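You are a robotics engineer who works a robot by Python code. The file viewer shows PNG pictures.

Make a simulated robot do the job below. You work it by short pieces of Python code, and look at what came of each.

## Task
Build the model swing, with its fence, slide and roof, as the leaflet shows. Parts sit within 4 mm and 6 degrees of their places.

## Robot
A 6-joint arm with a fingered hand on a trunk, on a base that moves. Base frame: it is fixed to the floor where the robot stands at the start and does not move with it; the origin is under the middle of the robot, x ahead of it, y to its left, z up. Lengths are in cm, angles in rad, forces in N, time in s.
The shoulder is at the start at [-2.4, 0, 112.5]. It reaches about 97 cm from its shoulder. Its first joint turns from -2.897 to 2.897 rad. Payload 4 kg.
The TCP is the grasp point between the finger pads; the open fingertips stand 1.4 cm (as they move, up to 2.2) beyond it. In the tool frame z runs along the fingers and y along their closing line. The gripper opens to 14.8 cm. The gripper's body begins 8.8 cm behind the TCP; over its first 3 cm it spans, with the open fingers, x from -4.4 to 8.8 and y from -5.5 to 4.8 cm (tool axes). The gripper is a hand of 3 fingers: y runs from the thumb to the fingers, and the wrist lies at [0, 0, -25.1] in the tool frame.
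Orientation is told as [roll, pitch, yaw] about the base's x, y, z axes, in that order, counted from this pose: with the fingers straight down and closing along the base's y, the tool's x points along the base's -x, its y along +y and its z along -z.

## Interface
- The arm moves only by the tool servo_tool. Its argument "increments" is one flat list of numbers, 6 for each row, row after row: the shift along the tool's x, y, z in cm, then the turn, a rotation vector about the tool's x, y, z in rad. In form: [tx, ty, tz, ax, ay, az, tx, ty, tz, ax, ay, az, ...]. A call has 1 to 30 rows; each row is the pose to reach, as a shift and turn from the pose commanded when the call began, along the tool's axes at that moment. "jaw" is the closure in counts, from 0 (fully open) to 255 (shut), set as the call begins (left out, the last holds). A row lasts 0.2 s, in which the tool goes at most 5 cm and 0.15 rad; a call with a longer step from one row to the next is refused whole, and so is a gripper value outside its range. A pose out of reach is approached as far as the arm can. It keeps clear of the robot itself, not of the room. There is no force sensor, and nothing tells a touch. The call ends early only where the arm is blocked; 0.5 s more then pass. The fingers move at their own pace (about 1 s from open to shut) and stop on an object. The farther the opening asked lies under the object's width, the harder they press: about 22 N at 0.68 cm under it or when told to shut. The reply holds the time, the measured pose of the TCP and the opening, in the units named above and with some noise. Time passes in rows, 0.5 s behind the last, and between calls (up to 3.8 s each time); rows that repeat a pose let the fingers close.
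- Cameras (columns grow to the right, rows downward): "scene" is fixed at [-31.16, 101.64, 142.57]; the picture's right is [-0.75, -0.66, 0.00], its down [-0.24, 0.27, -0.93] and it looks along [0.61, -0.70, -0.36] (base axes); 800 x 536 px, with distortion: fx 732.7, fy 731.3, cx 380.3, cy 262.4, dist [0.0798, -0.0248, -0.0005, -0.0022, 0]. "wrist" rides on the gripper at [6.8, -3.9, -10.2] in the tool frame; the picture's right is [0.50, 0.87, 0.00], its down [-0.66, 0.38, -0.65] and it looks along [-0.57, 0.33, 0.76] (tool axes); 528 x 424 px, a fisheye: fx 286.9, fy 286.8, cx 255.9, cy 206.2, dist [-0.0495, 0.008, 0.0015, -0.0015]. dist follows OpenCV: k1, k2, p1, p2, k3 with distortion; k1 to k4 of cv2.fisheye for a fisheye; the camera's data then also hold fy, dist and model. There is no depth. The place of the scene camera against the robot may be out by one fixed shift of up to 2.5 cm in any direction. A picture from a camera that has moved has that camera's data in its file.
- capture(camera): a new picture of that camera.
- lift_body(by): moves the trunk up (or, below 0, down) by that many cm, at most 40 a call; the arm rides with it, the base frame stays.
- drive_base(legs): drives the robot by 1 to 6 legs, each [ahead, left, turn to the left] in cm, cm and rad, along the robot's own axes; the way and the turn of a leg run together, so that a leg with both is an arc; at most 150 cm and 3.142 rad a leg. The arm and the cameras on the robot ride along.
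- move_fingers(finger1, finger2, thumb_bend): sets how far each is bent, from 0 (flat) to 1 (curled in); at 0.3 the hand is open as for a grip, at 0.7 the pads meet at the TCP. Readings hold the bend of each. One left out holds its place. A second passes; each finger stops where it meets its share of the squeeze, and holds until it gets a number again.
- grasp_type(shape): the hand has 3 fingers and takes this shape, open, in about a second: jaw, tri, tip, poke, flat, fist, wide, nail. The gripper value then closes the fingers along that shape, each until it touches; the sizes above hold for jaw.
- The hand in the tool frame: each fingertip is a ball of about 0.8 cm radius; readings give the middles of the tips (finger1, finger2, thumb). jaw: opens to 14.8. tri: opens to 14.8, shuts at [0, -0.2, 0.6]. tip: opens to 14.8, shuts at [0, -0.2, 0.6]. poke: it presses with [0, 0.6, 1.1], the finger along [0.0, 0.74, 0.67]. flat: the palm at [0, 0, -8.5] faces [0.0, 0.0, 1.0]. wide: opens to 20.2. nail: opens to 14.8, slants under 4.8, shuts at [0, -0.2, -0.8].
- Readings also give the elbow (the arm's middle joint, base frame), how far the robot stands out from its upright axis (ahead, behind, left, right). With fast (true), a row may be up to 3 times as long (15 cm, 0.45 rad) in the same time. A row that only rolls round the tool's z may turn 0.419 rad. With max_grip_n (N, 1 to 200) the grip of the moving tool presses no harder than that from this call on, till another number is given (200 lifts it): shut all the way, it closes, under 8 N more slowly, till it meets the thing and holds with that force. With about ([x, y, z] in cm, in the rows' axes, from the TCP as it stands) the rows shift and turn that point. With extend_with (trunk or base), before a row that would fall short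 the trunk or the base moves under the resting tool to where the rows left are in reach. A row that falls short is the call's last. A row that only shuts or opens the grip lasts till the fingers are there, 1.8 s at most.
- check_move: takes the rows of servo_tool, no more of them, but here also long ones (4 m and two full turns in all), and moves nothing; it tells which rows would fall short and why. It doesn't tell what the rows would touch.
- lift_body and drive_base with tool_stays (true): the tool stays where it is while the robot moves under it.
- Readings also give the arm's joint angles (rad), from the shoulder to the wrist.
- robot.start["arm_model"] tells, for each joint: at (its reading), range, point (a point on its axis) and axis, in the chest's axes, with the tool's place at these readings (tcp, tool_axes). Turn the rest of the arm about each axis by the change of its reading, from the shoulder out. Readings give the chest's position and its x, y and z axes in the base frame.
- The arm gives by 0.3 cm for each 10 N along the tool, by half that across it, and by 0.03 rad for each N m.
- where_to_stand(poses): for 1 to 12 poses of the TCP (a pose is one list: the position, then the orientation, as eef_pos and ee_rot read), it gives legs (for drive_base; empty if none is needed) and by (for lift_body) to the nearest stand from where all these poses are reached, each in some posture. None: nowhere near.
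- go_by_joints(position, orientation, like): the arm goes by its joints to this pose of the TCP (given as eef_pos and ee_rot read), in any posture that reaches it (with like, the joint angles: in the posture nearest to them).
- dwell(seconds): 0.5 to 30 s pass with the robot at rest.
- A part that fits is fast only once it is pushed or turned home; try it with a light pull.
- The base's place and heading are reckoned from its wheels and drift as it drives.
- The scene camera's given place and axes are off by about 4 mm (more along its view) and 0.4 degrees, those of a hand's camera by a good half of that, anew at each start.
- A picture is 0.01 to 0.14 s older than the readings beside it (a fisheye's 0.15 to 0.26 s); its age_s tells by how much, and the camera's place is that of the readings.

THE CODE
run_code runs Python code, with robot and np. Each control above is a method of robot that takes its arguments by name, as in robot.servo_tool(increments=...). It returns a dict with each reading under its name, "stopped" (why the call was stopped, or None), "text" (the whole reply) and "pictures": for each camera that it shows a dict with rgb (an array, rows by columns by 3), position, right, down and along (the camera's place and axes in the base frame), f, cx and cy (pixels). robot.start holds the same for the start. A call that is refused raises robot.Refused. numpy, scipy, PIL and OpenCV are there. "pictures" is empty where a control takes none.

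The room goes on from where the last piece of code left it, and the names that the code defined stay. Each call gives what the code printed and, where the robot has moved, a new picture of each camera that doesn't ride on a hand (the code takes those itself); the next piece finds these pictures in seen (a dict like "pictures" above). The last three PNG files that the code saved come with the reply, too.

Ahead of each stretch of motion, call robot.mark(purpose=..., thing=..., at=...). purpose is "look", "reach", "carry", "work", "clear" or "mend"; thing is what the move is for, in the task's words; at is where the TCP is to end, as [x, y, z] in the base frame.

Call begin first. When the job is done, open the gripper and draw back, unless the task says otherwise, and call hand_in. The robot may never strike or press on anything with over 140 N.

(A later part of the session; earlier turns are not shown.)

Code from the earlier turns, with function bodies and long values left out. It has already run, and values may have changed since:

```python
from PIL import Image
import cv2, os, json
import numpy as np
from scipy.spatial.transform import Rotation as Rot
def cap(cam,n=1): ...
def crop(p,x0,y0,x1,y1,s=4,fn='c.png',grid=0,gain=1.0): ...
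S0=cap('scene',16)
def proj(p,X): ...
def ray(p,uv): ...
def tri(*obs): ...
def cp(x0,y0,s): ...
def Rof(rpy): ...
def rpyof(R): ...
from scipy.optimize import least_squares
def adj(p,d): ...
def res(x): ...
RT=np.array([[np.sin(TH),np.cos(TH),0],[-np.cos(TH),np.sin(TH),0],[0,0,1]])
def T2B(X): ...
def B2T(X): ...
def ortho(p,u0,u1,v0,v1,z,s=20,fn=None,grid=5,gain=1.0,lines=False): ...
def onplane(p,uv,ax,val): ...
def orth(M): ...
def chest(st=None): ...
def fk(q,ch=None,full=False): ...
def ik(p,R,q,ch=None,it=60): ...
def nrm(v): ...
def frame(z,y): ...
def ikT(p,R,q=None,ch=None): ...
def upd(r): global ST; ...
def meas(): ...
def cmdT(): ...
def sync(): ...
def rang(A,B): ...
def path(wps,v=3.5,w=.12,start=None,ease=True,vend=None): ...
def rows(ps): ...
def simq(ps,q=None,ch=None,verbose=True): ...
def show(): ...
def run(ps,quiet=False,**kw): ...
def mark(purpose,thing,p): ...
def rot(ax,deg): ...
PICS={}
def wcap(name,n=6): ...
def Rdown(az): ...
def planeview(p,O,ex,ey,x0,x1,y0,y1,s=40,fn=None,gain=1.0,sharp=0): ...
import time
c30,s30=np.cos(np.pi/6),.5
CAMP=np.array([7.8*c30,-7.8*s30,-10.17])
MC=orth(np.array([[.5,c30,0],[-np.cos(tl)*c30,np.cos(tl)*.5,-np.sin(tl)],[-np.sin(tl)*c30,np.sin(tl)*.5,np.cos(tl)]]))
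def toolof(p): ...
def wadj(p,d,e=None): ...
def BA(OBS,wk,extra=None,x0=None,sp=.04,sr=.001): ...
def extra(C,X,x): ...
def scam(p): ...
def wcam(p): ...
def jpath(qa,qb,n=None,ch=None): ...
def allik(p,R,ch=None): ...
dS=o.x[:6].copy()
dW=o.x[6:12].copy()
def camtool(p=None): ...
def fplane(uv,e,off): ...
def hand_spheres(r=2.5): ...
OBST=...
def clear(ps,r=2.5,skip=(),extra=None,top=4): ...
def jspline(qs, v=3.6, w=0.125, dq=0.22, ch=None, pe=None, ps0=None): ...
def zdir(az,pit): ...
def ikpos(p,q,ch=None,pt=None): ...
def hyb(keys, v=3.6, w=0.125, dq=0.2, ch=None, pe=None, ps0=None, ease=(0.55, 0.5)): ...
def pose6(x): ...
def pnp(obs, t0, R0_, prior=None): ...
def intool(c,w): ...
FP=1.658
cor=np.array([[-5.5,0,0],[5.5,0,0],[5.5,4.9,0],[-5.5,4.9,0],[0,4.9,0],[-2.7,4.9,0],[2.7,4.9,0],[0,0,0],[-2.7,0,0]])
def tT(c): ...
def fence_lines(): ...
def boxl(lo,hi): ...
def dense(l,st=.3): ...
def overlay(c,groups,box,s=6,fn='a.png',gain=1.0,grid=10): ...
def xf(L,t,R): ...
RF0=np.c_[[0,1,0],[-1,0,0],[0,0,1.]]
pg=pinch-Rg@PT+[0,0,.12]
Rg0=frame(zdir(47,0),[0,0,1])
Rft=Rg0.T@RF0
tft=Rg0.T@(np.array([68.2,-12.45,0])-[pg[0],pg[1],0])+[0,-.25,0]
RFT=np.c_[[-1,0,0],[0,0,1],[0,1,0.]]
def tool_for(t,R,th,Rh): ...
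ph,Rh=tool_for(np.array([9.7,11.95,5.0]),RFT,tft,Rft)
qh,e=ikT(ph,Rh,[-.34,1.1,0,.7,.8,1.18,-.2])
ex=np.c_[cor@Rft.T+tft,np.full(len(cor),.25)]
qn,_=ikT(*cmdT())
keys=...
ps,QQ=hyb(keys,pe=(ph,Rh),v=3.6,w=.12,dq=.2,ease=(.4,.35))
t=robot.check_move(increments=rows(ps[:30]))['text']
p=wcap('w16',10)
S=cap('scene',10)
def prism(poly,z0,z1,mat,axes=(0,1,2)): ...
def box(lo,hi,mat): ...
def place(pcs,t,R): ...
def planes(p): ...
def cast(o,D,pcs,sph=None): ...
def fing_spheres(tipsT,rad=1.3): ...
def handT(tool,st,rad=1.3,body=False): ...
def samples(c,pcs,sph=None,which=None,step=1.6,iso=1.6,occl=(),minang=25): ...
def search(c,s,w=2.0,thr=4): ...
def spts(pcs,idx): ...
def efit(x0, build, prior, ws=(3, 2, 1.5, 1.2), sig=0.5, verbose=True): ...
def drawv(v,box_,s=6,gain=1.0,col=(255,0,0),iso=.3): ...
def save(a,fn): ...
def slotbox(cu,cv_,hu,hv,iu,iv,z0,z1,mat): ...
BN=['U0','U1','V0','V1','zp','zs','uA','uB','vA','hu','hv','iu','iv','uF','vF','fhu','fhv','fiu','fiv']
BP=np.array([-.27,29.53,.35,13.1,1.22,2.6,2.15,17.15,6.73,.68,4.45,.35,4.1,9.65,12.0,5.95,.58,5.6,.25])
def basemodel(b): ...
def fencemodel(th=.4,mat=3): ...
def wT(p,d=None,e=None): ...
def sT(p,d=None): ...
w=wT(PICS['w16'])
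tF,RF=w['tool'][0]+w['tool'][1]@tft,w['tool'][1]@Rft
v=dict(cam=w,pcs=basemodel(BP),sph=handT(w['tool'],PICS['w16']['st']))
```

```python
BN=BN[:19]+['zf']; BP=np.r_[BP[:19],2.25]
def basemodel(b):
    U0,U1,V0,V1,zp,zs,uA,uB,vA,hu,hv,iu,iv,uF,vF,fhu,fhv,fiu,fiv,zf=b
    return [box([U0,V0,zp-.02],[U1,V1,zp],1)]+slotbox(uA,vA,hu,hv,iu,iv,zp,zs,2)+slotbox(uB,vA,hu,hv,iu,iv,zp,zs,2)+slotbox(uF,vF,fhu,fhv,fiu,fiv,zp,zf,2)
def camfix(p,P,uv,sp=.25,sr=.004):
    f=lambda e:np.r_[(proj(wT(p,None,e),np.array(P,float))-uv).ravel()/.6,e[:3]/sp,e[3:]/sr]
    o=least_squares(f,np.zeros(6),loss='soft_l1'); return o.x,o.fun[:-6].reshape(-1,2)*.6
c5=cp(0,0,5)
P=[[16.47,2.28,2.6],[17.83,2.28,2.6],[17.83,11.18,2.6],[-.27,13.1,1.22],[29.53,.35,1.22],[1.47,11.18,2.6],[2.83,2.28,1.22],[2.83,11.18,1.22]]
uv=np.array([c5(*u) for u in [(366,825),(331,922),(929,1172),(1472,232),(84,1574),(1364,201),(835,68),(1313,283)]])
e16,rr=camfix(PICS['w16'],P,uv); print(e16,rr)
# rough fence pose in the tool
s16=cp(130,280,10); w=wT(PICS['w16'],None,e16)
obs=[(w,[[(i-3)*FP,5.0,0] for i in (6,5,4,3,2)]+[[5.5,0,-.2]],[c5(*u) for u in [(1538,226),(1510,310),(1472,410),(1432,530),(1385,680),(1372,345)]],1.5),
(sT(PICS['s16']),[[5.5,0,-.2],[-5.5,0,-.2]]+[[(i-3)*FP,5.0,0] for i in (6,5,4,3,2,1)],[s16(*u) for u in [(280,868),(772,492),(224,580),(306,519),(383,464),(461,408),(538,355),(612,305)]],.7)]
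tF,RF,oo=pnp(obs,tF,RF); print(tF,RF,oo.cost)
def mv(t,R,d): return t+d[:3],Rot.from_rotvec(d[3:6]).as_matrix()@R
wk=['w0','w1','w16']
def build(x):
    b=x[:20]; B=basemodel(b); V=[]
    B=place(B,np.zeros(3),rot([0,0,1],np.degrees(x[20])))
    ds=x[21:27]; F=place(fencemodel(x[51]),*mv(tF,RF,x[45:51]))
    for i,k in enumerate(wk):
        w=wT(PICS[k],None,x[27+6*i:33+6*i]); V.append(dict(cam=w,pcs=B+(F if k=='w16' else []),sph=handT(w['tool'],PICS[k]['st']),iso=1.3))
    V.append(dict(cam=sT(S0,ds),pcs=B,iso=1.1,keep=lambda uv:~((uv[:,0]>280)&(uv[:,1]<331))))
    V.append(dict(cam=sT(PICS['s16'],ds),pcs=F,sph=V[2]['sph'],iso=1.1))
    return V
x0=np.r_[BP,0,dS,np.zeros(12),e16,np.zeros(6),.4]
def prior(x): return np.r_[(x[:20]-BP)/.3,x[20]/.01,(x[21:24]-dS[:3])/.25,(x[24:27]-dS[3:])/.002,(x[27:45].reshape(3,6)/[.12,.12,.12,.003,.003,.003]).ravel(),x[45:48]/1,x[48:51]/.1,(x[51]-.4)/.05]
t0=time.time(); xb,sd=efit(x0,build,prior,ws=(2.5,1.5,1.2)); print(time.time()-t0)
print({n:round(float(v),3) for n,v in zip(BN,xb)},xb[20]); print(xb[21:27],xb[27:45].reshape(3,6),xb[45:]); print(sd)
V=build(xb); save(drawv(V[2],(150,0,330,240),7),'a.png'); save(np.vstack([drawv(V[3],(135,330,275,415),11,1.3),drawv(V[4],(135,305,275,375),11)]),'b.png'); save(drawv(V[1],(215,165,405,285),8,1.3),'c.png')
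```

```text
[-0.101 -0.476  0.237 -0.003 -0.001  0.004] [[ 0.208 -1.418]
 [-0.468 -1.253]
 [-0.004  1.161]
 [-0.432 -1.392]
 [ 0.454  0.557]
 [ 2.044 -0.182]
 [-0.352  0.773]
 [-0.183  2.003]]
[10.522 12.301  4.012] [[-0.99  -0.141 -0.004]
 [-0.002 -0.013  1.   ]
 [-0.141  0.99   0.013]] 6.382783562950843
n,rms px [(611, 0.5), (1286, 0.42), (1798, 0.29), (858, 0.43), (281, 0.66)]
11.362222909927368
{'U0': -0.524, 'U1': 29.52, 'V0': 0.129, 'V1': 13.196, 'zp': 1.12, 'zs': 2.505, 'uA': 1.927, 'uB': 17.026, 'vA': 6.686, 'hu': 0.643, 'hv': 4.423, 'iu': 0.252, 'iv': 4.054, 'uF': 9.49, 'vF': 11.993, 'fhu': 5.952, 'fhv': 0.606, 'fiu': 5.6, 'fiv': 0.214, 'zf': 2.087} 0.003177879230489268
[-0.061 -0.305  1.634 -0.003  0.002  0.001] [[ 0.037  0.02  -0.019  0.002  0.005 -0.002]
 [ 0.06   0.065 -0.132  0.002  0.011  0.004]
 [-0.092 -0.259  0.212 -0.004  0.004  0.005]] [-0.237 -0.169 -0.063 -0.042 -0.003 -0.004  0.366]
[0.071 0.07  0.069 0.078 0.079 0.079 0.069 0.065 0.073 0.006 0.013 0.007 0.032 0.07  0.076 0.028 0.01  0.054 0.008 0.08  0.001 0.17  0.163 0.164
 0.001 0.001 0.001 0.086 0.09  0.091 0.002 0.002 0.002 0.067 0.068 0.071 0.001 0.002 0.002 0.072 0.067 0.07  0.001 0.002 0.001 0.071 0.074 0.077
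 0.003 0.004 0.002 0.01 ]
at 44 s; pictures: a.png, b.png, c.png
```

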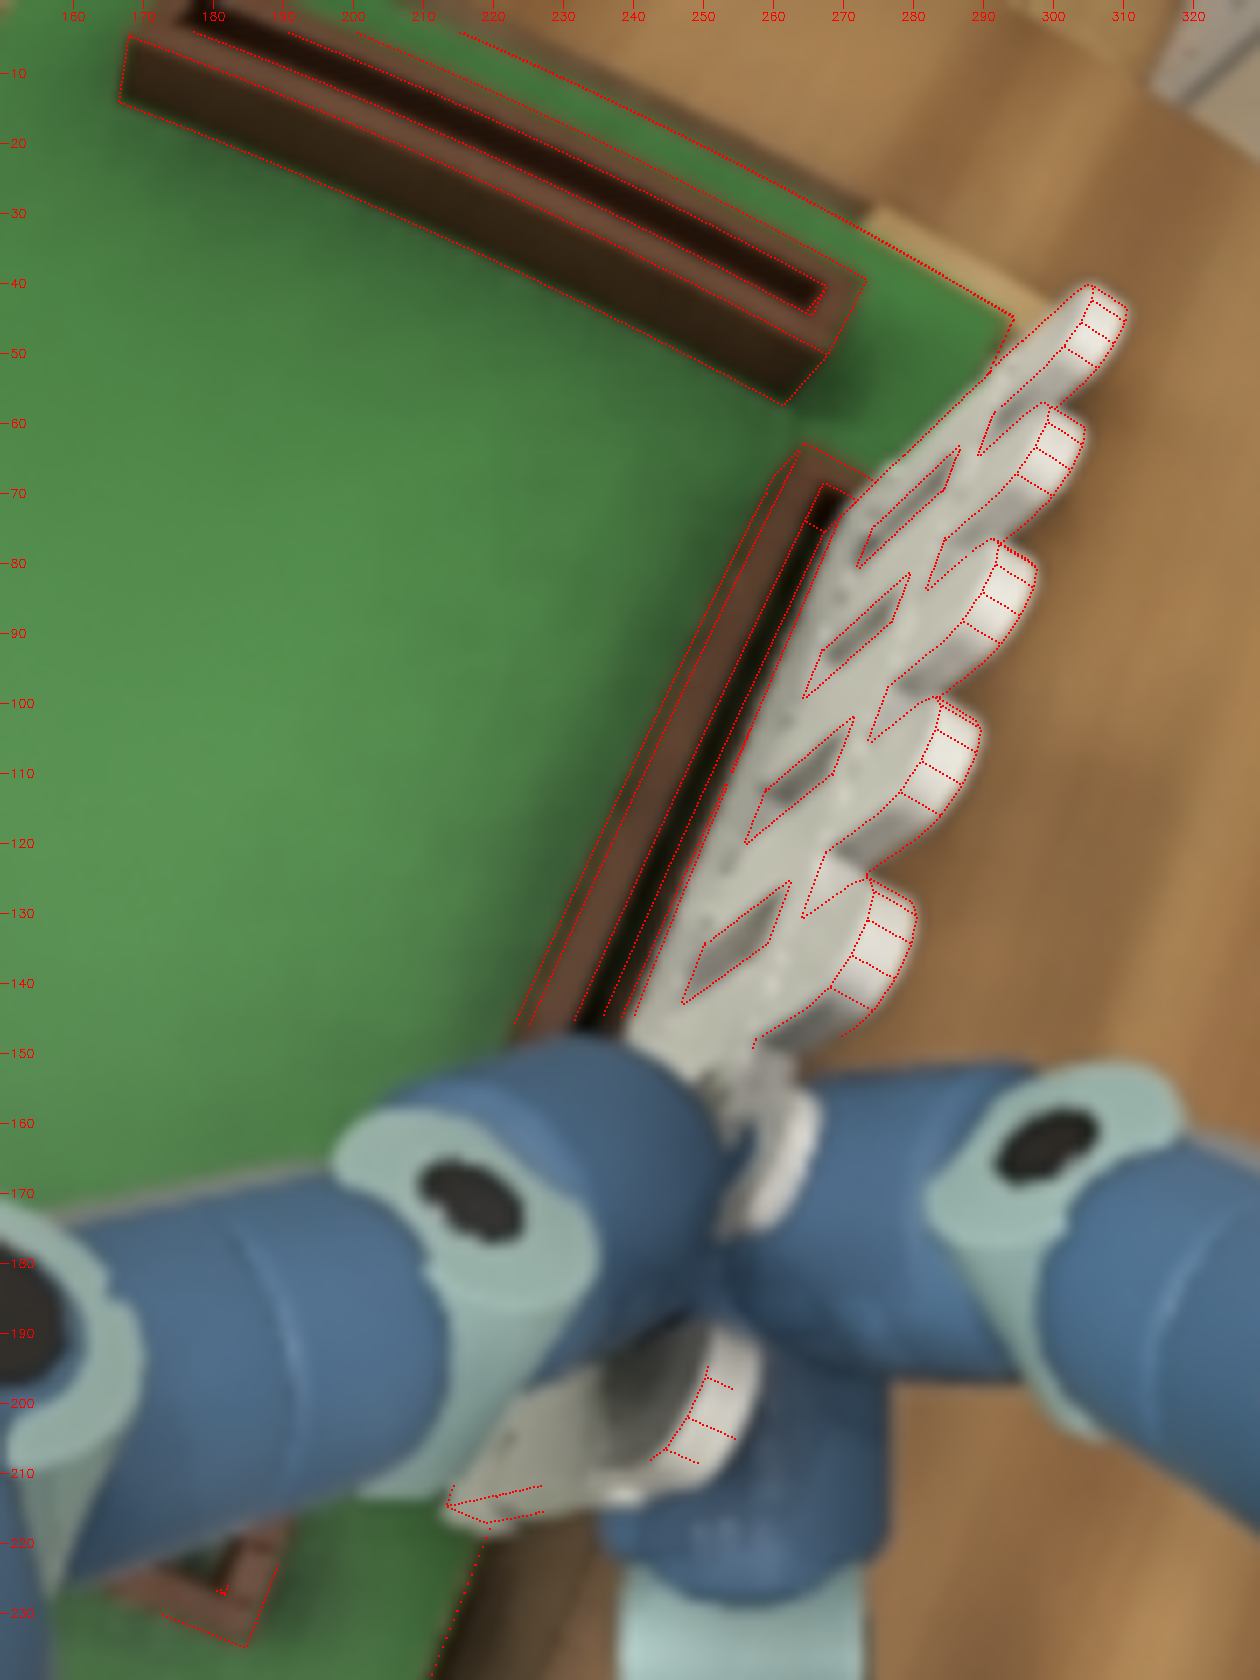

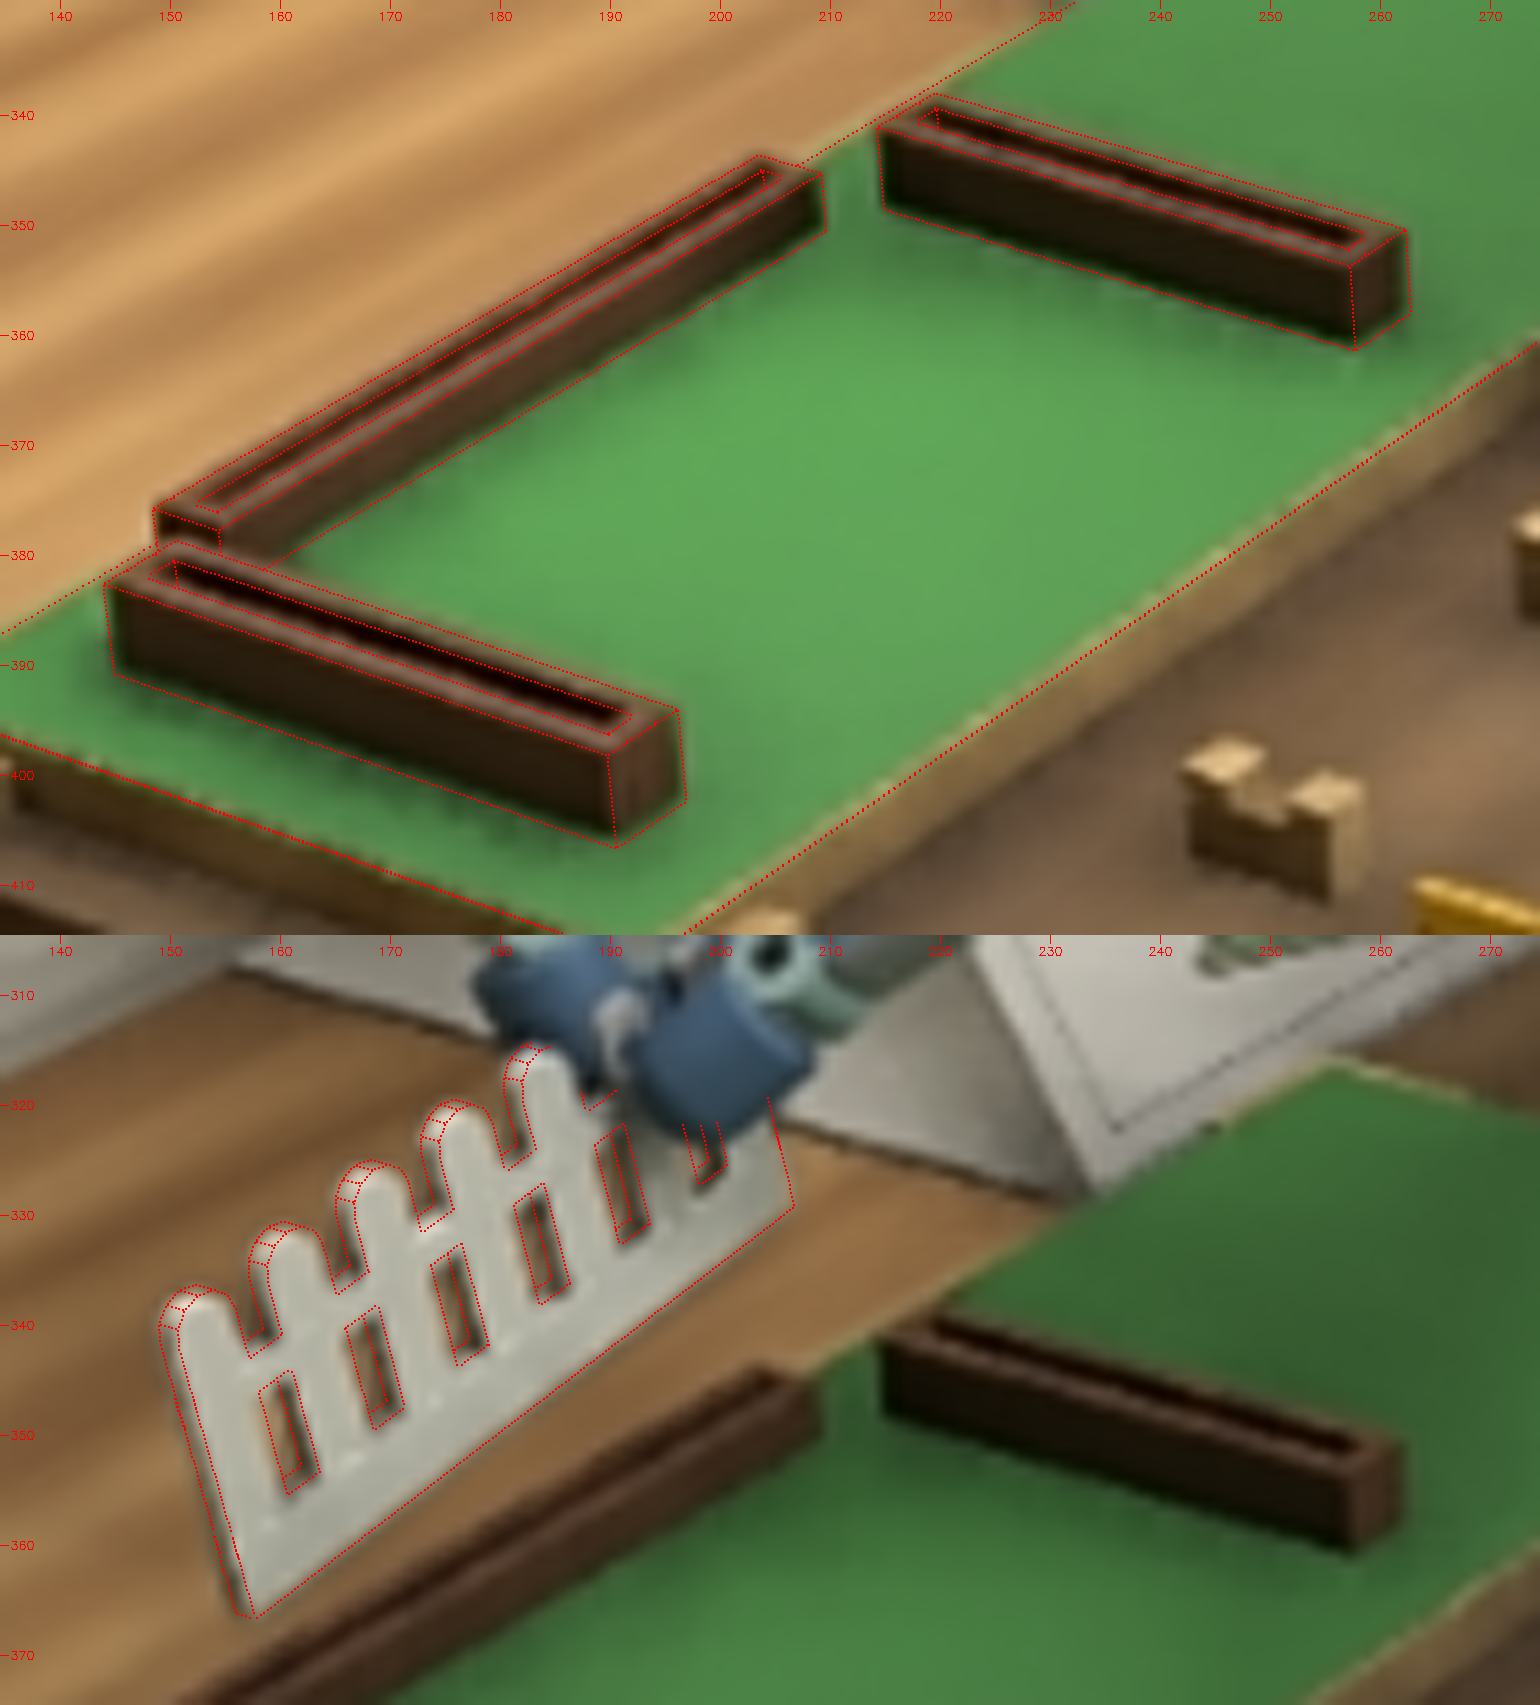

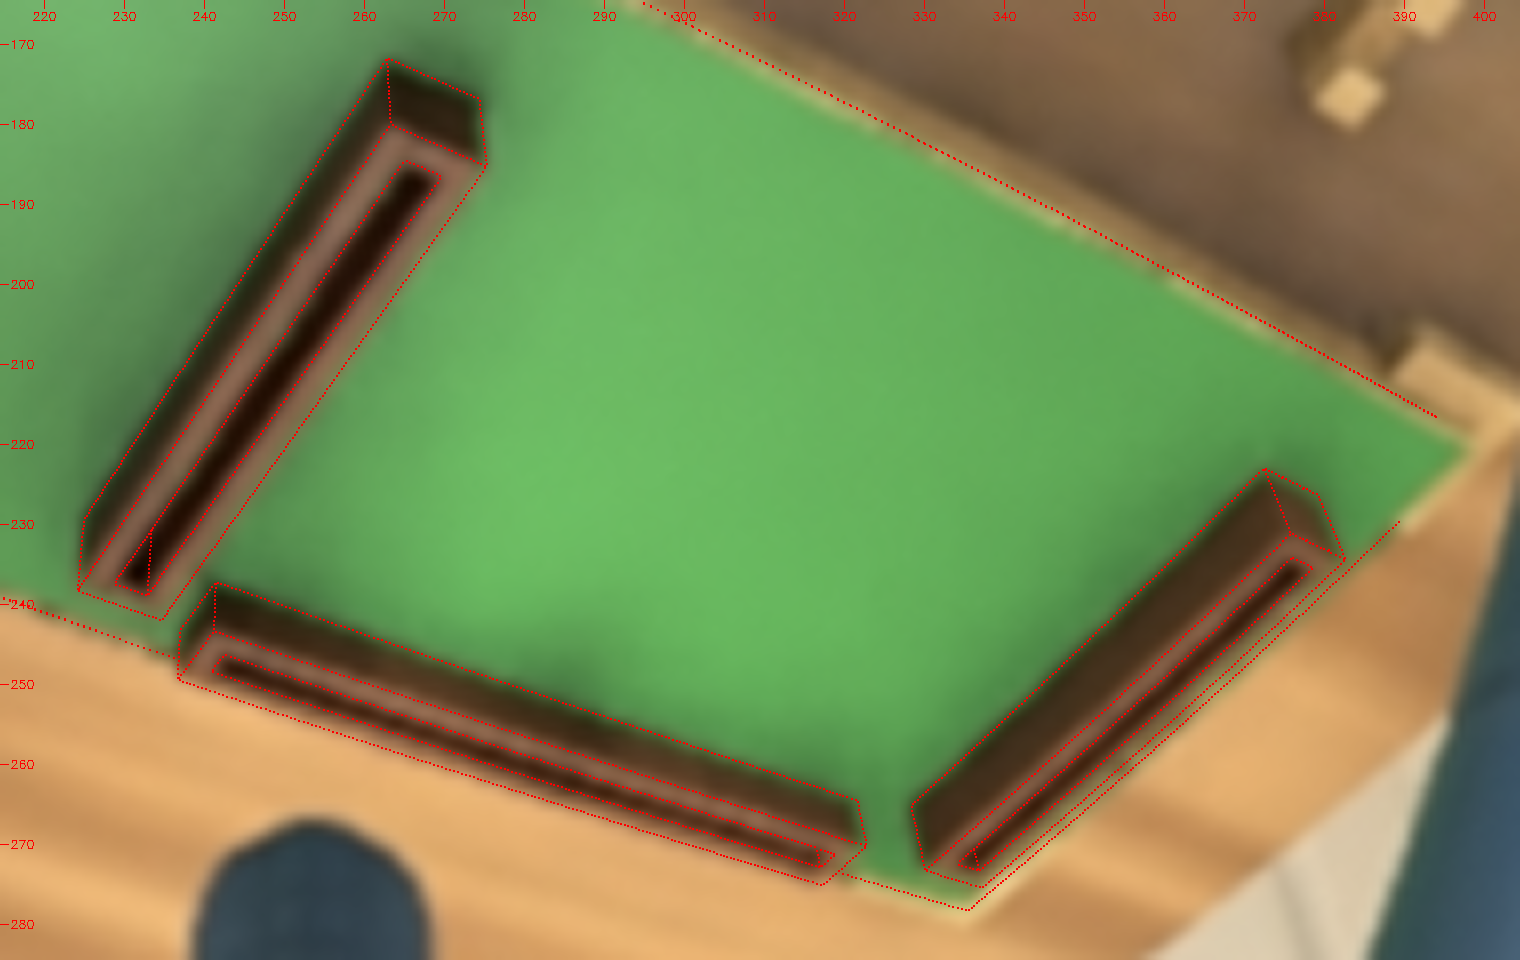

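```python
_search=search
def search(c,s,w=2.0,thr=4):
    # plate outline (piece 0 of a base model, flagged) is found in a green-only channel
    g=s.get('green')
    if g is None or not g.any(): return _search(c,s,w,thr)
    sub=lambda k:{a:b[k] for a,b in s.items()}
    c2=dict(c); f=c['rgb'][...,1]-.78*c['rgb'][...,0]; c2['rgb']=np.dstack([f,f,f])*.7
    A=_search(c2,sub(g),w,thr); A['w']*=.7
    if (~g).sum()==0: return A
    B=_search(c,sub(~g),w,thr); return {k:np.concatenate([A[k],B[k]]) for k in A}
_samples=samples
def samples(c,pcs,*a,**k):
    s=_samples(c,pcs,*a,**k)
    if s is not None:
        m=np.array([p['mat'] for p in pcs])[s['idx'][:,0].astype(int)]; s['green']=m==1
        keep=~(s['green']&(s['idx'][:,1]<4)); s={a:b[keep] for a,b in s.items()}
    return s
x0=xb.copy(); x0[:4]+=[.08,-.08,.12,-.08]
xb,sd=efit(x0,build,prior,ws=(2,1.5,1.2))
print({n:round(float(v),3) for n,v in zip(BN,xb)},xb[20]); print(xb[21:27],xb[27:45].reshape(3,6),xb[45:])
t_,R_=mv(tF,RF,xb[45:51]); Ry=rot([0,0,1],np.degrees(xb[20])); print(Ry.T@t_,Ry.T@R_)
print((np.array([[5.5,0,0],[-5.5,0,0]])@R_.T+t_)@Ry)
```

```text
n,rms px [(437, 0.43), (988, 0.24), (1442, 0.26), (714, 0.42), (284, 0.66)]
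{'U0': -0.454, 'U1': 29.479, 'V0': 0.29, 'V1': 13.223, 'zp': 1.17, 'zs': 2.534, 'uA': 1.97, 'uB': 17.021, 'vA': 6.777, 'hu': 0.648, 'hv': 4.424, 'iu': 0.252, 'iv': 4.053, 'uF': 9.495, 'vF': 12.081, 'fhu': 5.928, 'fhv': 0.606, 'fiu': 5.557, 'fiv': 0.213, 'zf': 2.128} 0.0002868588652592882
[-0.212 -0.4    1.609 -0.003  0.     0.002] [[ 0.013  0.039 -0.027 -0.002  0.001  0.001]
 [-0.006  0.1   -0.121 -0.001  0.003  0.002]
 [-0.03  -0.29   0.195 -0.005  0.004  0.002]] [-0.166 -0.111 -0.042 -0.042 -0.005 -0.008  0.364]
[10.359 12.187  3.97 ] [[-0.989 -0.146  0.005]
 [ 0.     0.029  1.   ]
 [-0.147  0.989 -0.029]]
[[ 4.919 12.189  3.164]
 [15.8   12.185  4.776]]
at 44 s; pictures: none, as the robot has not moved
```

```python
BP=xb[:20].copy(); dS=xb[21:27].copy(); BASE=basemodel(BP)
def wpose(p,a,R):
    q=dict(p); q['position']=a+R@(CAMP+dW[:3]); M=MC@Rot.from_rotvec(dW[3:6]).as_matrix().T@R.T
    q['right'],q['down'],q['along']=M; q['tool']=(a,R); return q
w=wT(PICS['w16'],None,xb[39:45]); TRUE=dict(tool=w['tool'],cmd=cmdT())
def rel(A,B): return A[1].T@(B[0]-A[0]),A[1].T@B[1]
def comp(A,B): return A[0]+A[1]@B[0],A[1]@B[1]
def inv(A): return -A[1].T@A[0],A[1].T
INH=rel(TRUE['tool'],(t_,R_))
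def predtool():
    c=cmdT(); return TRUE['tool'][0]+c[0]-TRUE['cmd'][0], c[1]@TRUE['cmd'][1].T@TRUE['tool'][1]
def cmd_for_tool(a,R): return a+TRUE['cmd'][0]-TRUE['tool'][0], TRUE['cmd'][1]@TRUE['tool'][1].T@R
def cmd_for(t,R,inh=None): return cmd_for_tool(*comp((t,R),inv(inh or INH)))
STATIC=[]
def fitpart(model,name,inh=None,ws=(3,2,1.5,1.2),pp=(.3,.06),n=8,recap=True,tool0=None,ws0=(4,2.5),mats=None,keepw=None,keeps=None,wts=1.0):
    global INH,LASTV
    if recap: wcap('w'+name,n); PICS['s'+name]=cap('scene',n)
    pw,ps_=PICS['w'+name],PICS['s'+name]; st=pw['st']; T0=tool0 or predtool(); I0=inh or INH; sc_=sT(ps_)
    def bld(x,only=False):
        T=mv(*T0,x[:6]); P=comp(T,I0); P=mv(*P,x[6:12]); F=place(model,*P) if model else []
        B=BASE+STATIC
        v1=dict(cam=wpose(pw,*T),pcs=B if only else B+F,occl=F if only else (),sph=handT(T,st),iso=2.5 if only else 1.3)
        if keepw: v1['keep']=keepw
        if only or not model: return [v1]
        v2=dict(cam=sc_,pcs=F,occl=B,sph=handT(T,st,body=True),iso=1.1,ws=.7,wt=wts)
        if keeps: v2['keep']=keeps
        return [v1,v2]
    pr=lambda x:np.r_[x[:3]/.15,x[3:6]/.005,x[6:9]/pp[0],x[9:12]/pp[1]]
    x=np.zeros(12)
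    if ws0: x,sd=efit(x,lambda x:bld(x,True),pr,ws=ws0,verbose=False)
    x,sd=efit(x,bld,pr,ws=ws)
    T=mv(*T0,x[:6]); P=mv(*comp(T,I0),x[6:12]); TRUE['tool']=T; TRUE['cmd']=cmdT(); LASTV=bld(x)
    if model: INH=rel(T,P)
    print('tool vs pred',x[:6].round(3),'slip',x[6:9].round(3),np.degrees(x[9:12]).round(2))
    return P
def fence_report(P):
    c=np.array([[5.5,0,0],[-5.5,0,0]])@P[1].T+P[0]
    print('far',c[0],'near',c[1],'tilt %.2f lean %.2f'%(np.degrees(np.arcsin(-P[1][2,0])),np.degrees(np.arcsin(P[1][1,1]))))
FM=fencemodel(.37)
def fence_pose(corner,tilt):
    R=rot([0,1,0],-tilt)@RFT; return np.array(corner)-R@[5.5,0,0],R
Pt=fence_pose([4.45,12.08,2.35],7.5); fence_report(Pt)
c=cmd_for(*Pt); print(c[0]-cmdT()[0])
r=run(path([c],v=.6))
P=fitpart(FM,'17'); fence_report(P)
save(drawv(LASTV[0],(190,0,330,240),6),'a.png'); save(drawv(dict(LASTV[1],pcs=LASTV[1]['pcs']+BASE,occl=()),(135,305,235,395),12),'b.png')
```

```text
far [ 4.45 12.08  2.35] near [15.356 12.08   3.786] tilt 7.50 lean 0.00
[-0.374 -0.236 -0.957]
t 44.8 T [13.476 12.015  7.76 ] err [0.098 0.051 0.046] [ 0.002  0.001 -0.005] w 0.49 q [-0.347, 1.114, 0.0, 0.724, 0.787, 1.161, -0.192] 
 tips [[0.51, 0.45, 0.35], [-0.52, 0.38, 0.53], [0.02, -0.83, 0.5]] bend [0.71, 0.71, 0.68] base [0.26, -0.08, -0.002] chest [-5.56, 0.02, 112.97]
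n,rms px [(1431, 0.24), (226, 0.35)]
tool vs pred [-0.048  0.054 -0.203 -0.004 -0.    -0.006] slip [ 0.044 -0.015  0.051] [ 0.07 -0.18 -0.07]
far [ 4.449 12.164  2.18 ] near [15.35  12.086  3.651] tilt 7.68 lean 0.19
at 45 s; pictures: scene, a.png, b.png
```

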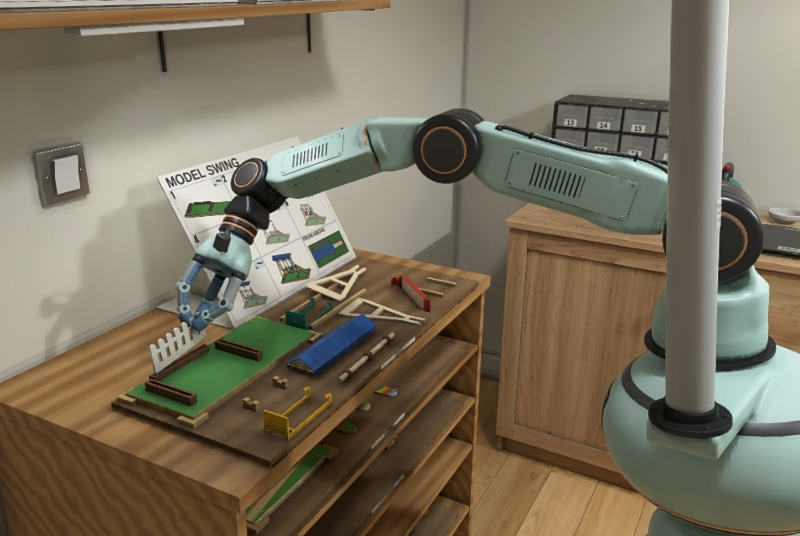

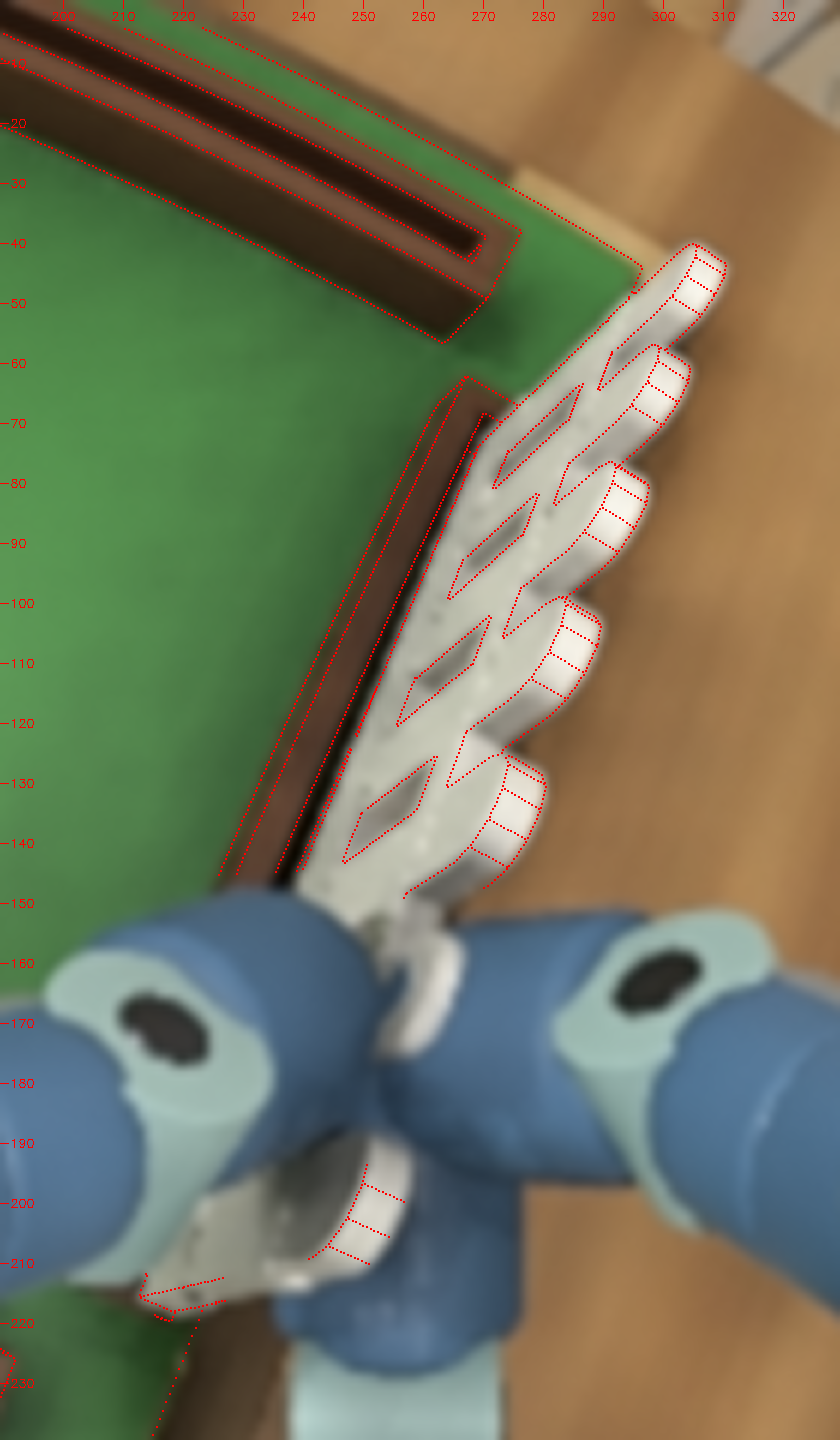

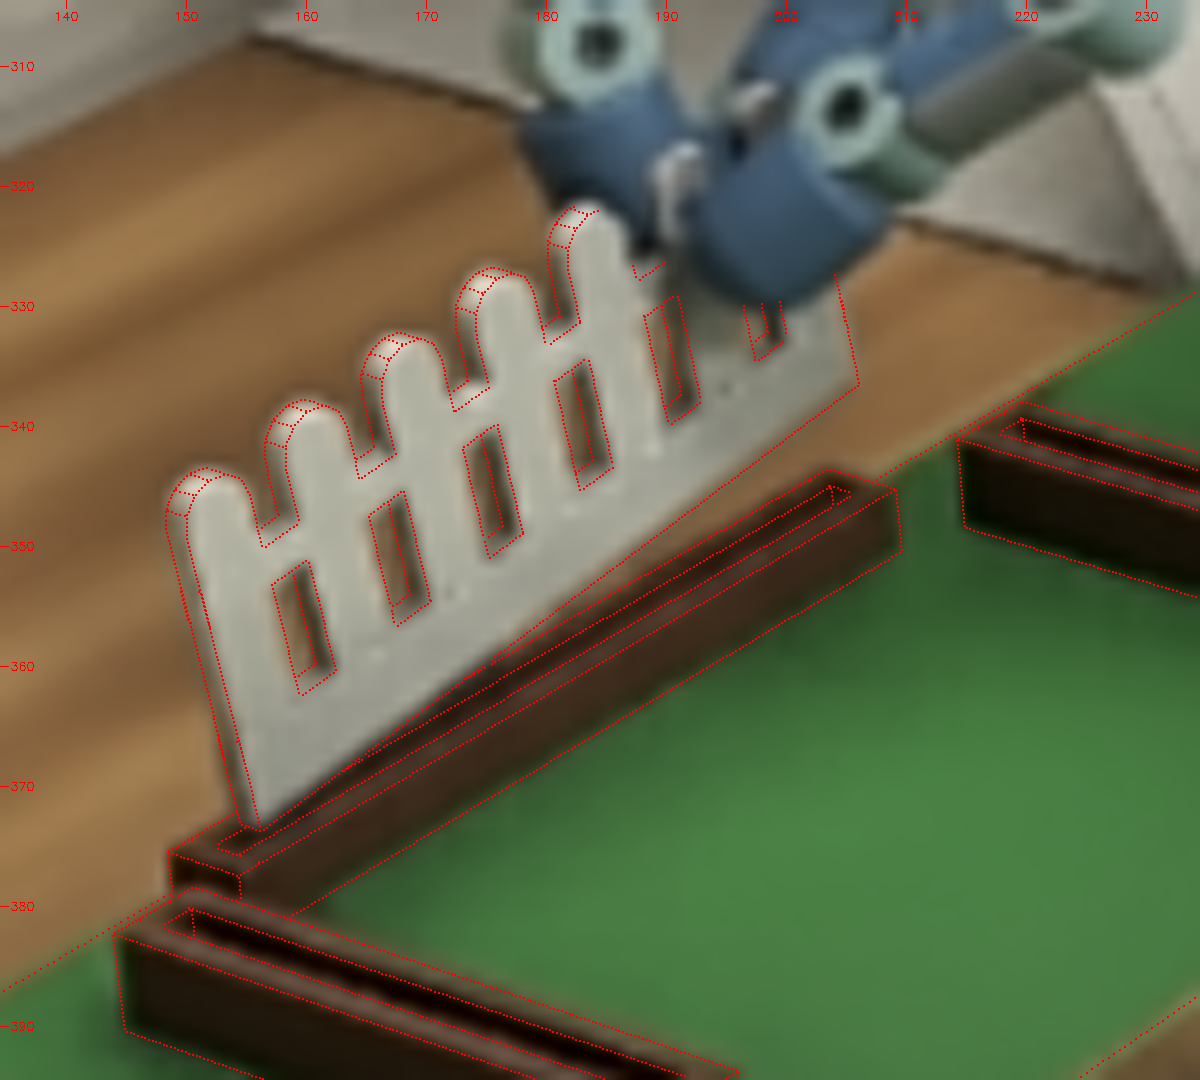

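```python
c1=cmd_for(*fence_pose([4.4,12.06,2.2],7.5)); c2=cmd_for(*fence_pose([4.3,12.06,1.95],7.3)); c3=cmd_for(*fence_pose([4.2,12.07,1.6],7.0))
r=run([c1,c2,c3])
P=fitpart(FM,'18',ws0=(3,2)); fence_report(P)
save(drawv(LASTV[0],(190,0,330,240),5),'a.png'); save(drawv(dict(LASTV[1],pcs=LASTV[1]['pcs']+BASE,occl=()),(135,305,235,395),12),'b.png')
```

```text
t 45.7 T [13.146 12.     7.03 ] err [-0.048  0.075  0.005] [ 0.    -0.002 -0.004] w 0.49 q [-0.347, 1.131, 0.0, 0.716, 0.801, 1.162, -0.211] 
 tips [[0.51, 0.45, 0.35], [-0.52, 0.38, 0.53], [0.02, -0.83, 0.5]] bend [0.71, 0.71, 0.68] base [0.26, -0.08, -0.002] chest [-5.55, 0.02, 112.97]
n,rms px [(1397, 0.23), (223, 0.42)]
tool vs pred [-0.15   0.038  0.06   0.002  0.004  0.001] slip [ 0.051 -0.024  0.06 ] [ 0.01 -0.1  -0.1 ]
far [ 4.083 12.091  1.744] near [15.003 12.084  3.065] tilt 6.90 lean -0.11
at 46 s; pictures: scene, a.png, b.png
```

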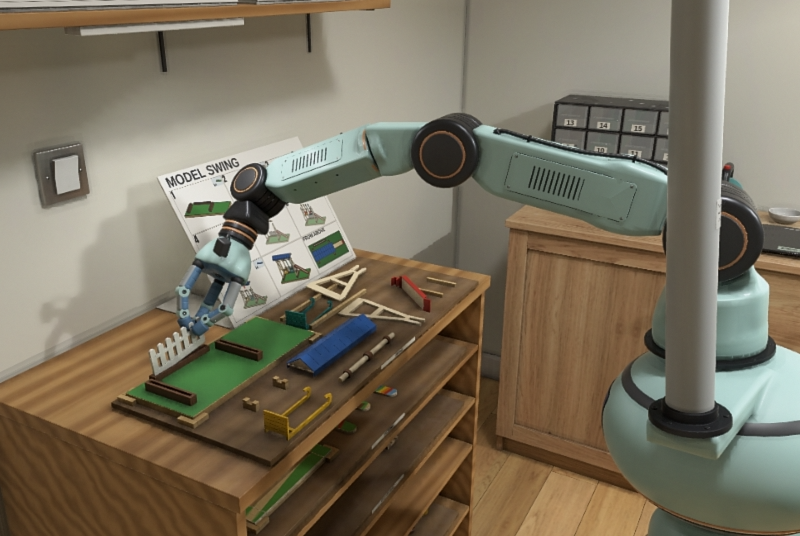

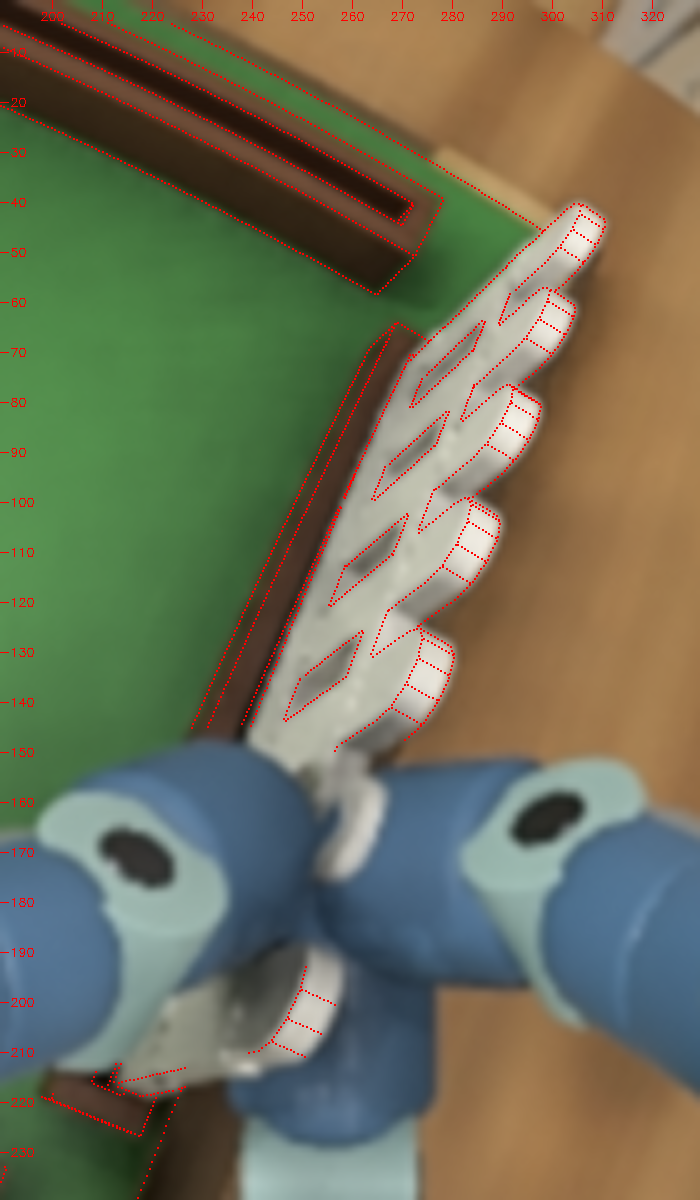

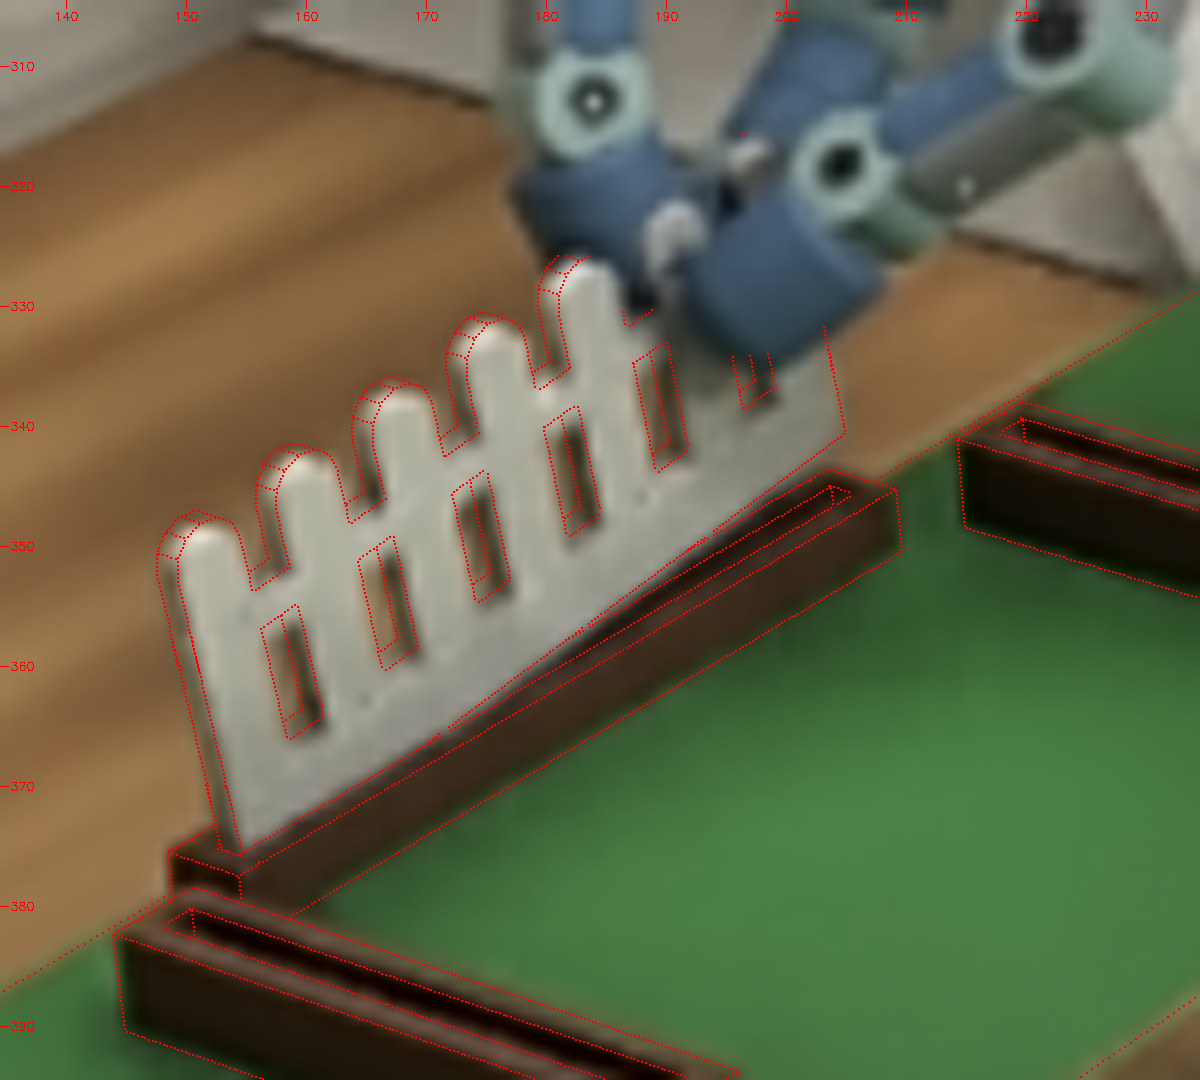

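```python
show()
cs=[cmd_for(*fence_pose([4.01,12.08,z],t)) for z,t in [(1.68,5.5),(1.6,4),(1.52,2.5),(1.45,1.2)]]
r=run(cs)
P=fitpart(FM,'19',ws0=(3,2)); fence_report(P)
save(drawv(LASTV[0],(190,0,330,240),5),'a.png'); save(drawv(dict(LASTV[1],pcs=LASTV[1]['pcs']+BASE,occl=()),(135,305,235,395),12),'b.png')
```

```text
t 45.7 T [13.146 12.     7.03 ] err [-0.048  0.075  0.005] [ 0.    -0.002 -0.004] w 0.49 q [-0.347, 1.131, 0.0, 0.716, 0.801, 1.162, -0.211] 
 tips [[0.51, 0.45, 0.35], [-0.52, 0.38, 0.53], [0.02, -0.83, 0.5]] bend [0.71, 0.71, 0.68] base [0.26, -0.08, -0.002] chest [-5.55, 0.02, 112.97]
t 47.0 T [13.523 11.893  5.84 ] err [-0.088 -0.036  0.045] [-0.001 -0.    -0.002] w 0.49 q [-0.314, 1.169, 0.0, 0.723, 0.92, 1.182, -0.309] 
 tips [[0.51, 0.45, 0.35], [-0.52, 0.38, 0.53], [0.02, -0.83, 0.5]] bend [0.71, 0.71, 0.68] base [0.26, -0.08, -0.002] chest [-5.55, 0.02, 112.97]
n,rms px [(1340, 0.25), (224, 0.37)]
tool vs pred [ 0.12  -0.006 -0.165 -0.001 -0.001 -0.002] slip [-0.128  0.001  0.116] [0.1  1.7  0.09]
far [ 4.007 12.073  1.551] near [15.007 12.076  1.471] tilt -0.42 lean -0.01
at 47 s; pictures: scene, a.png, b.png
```

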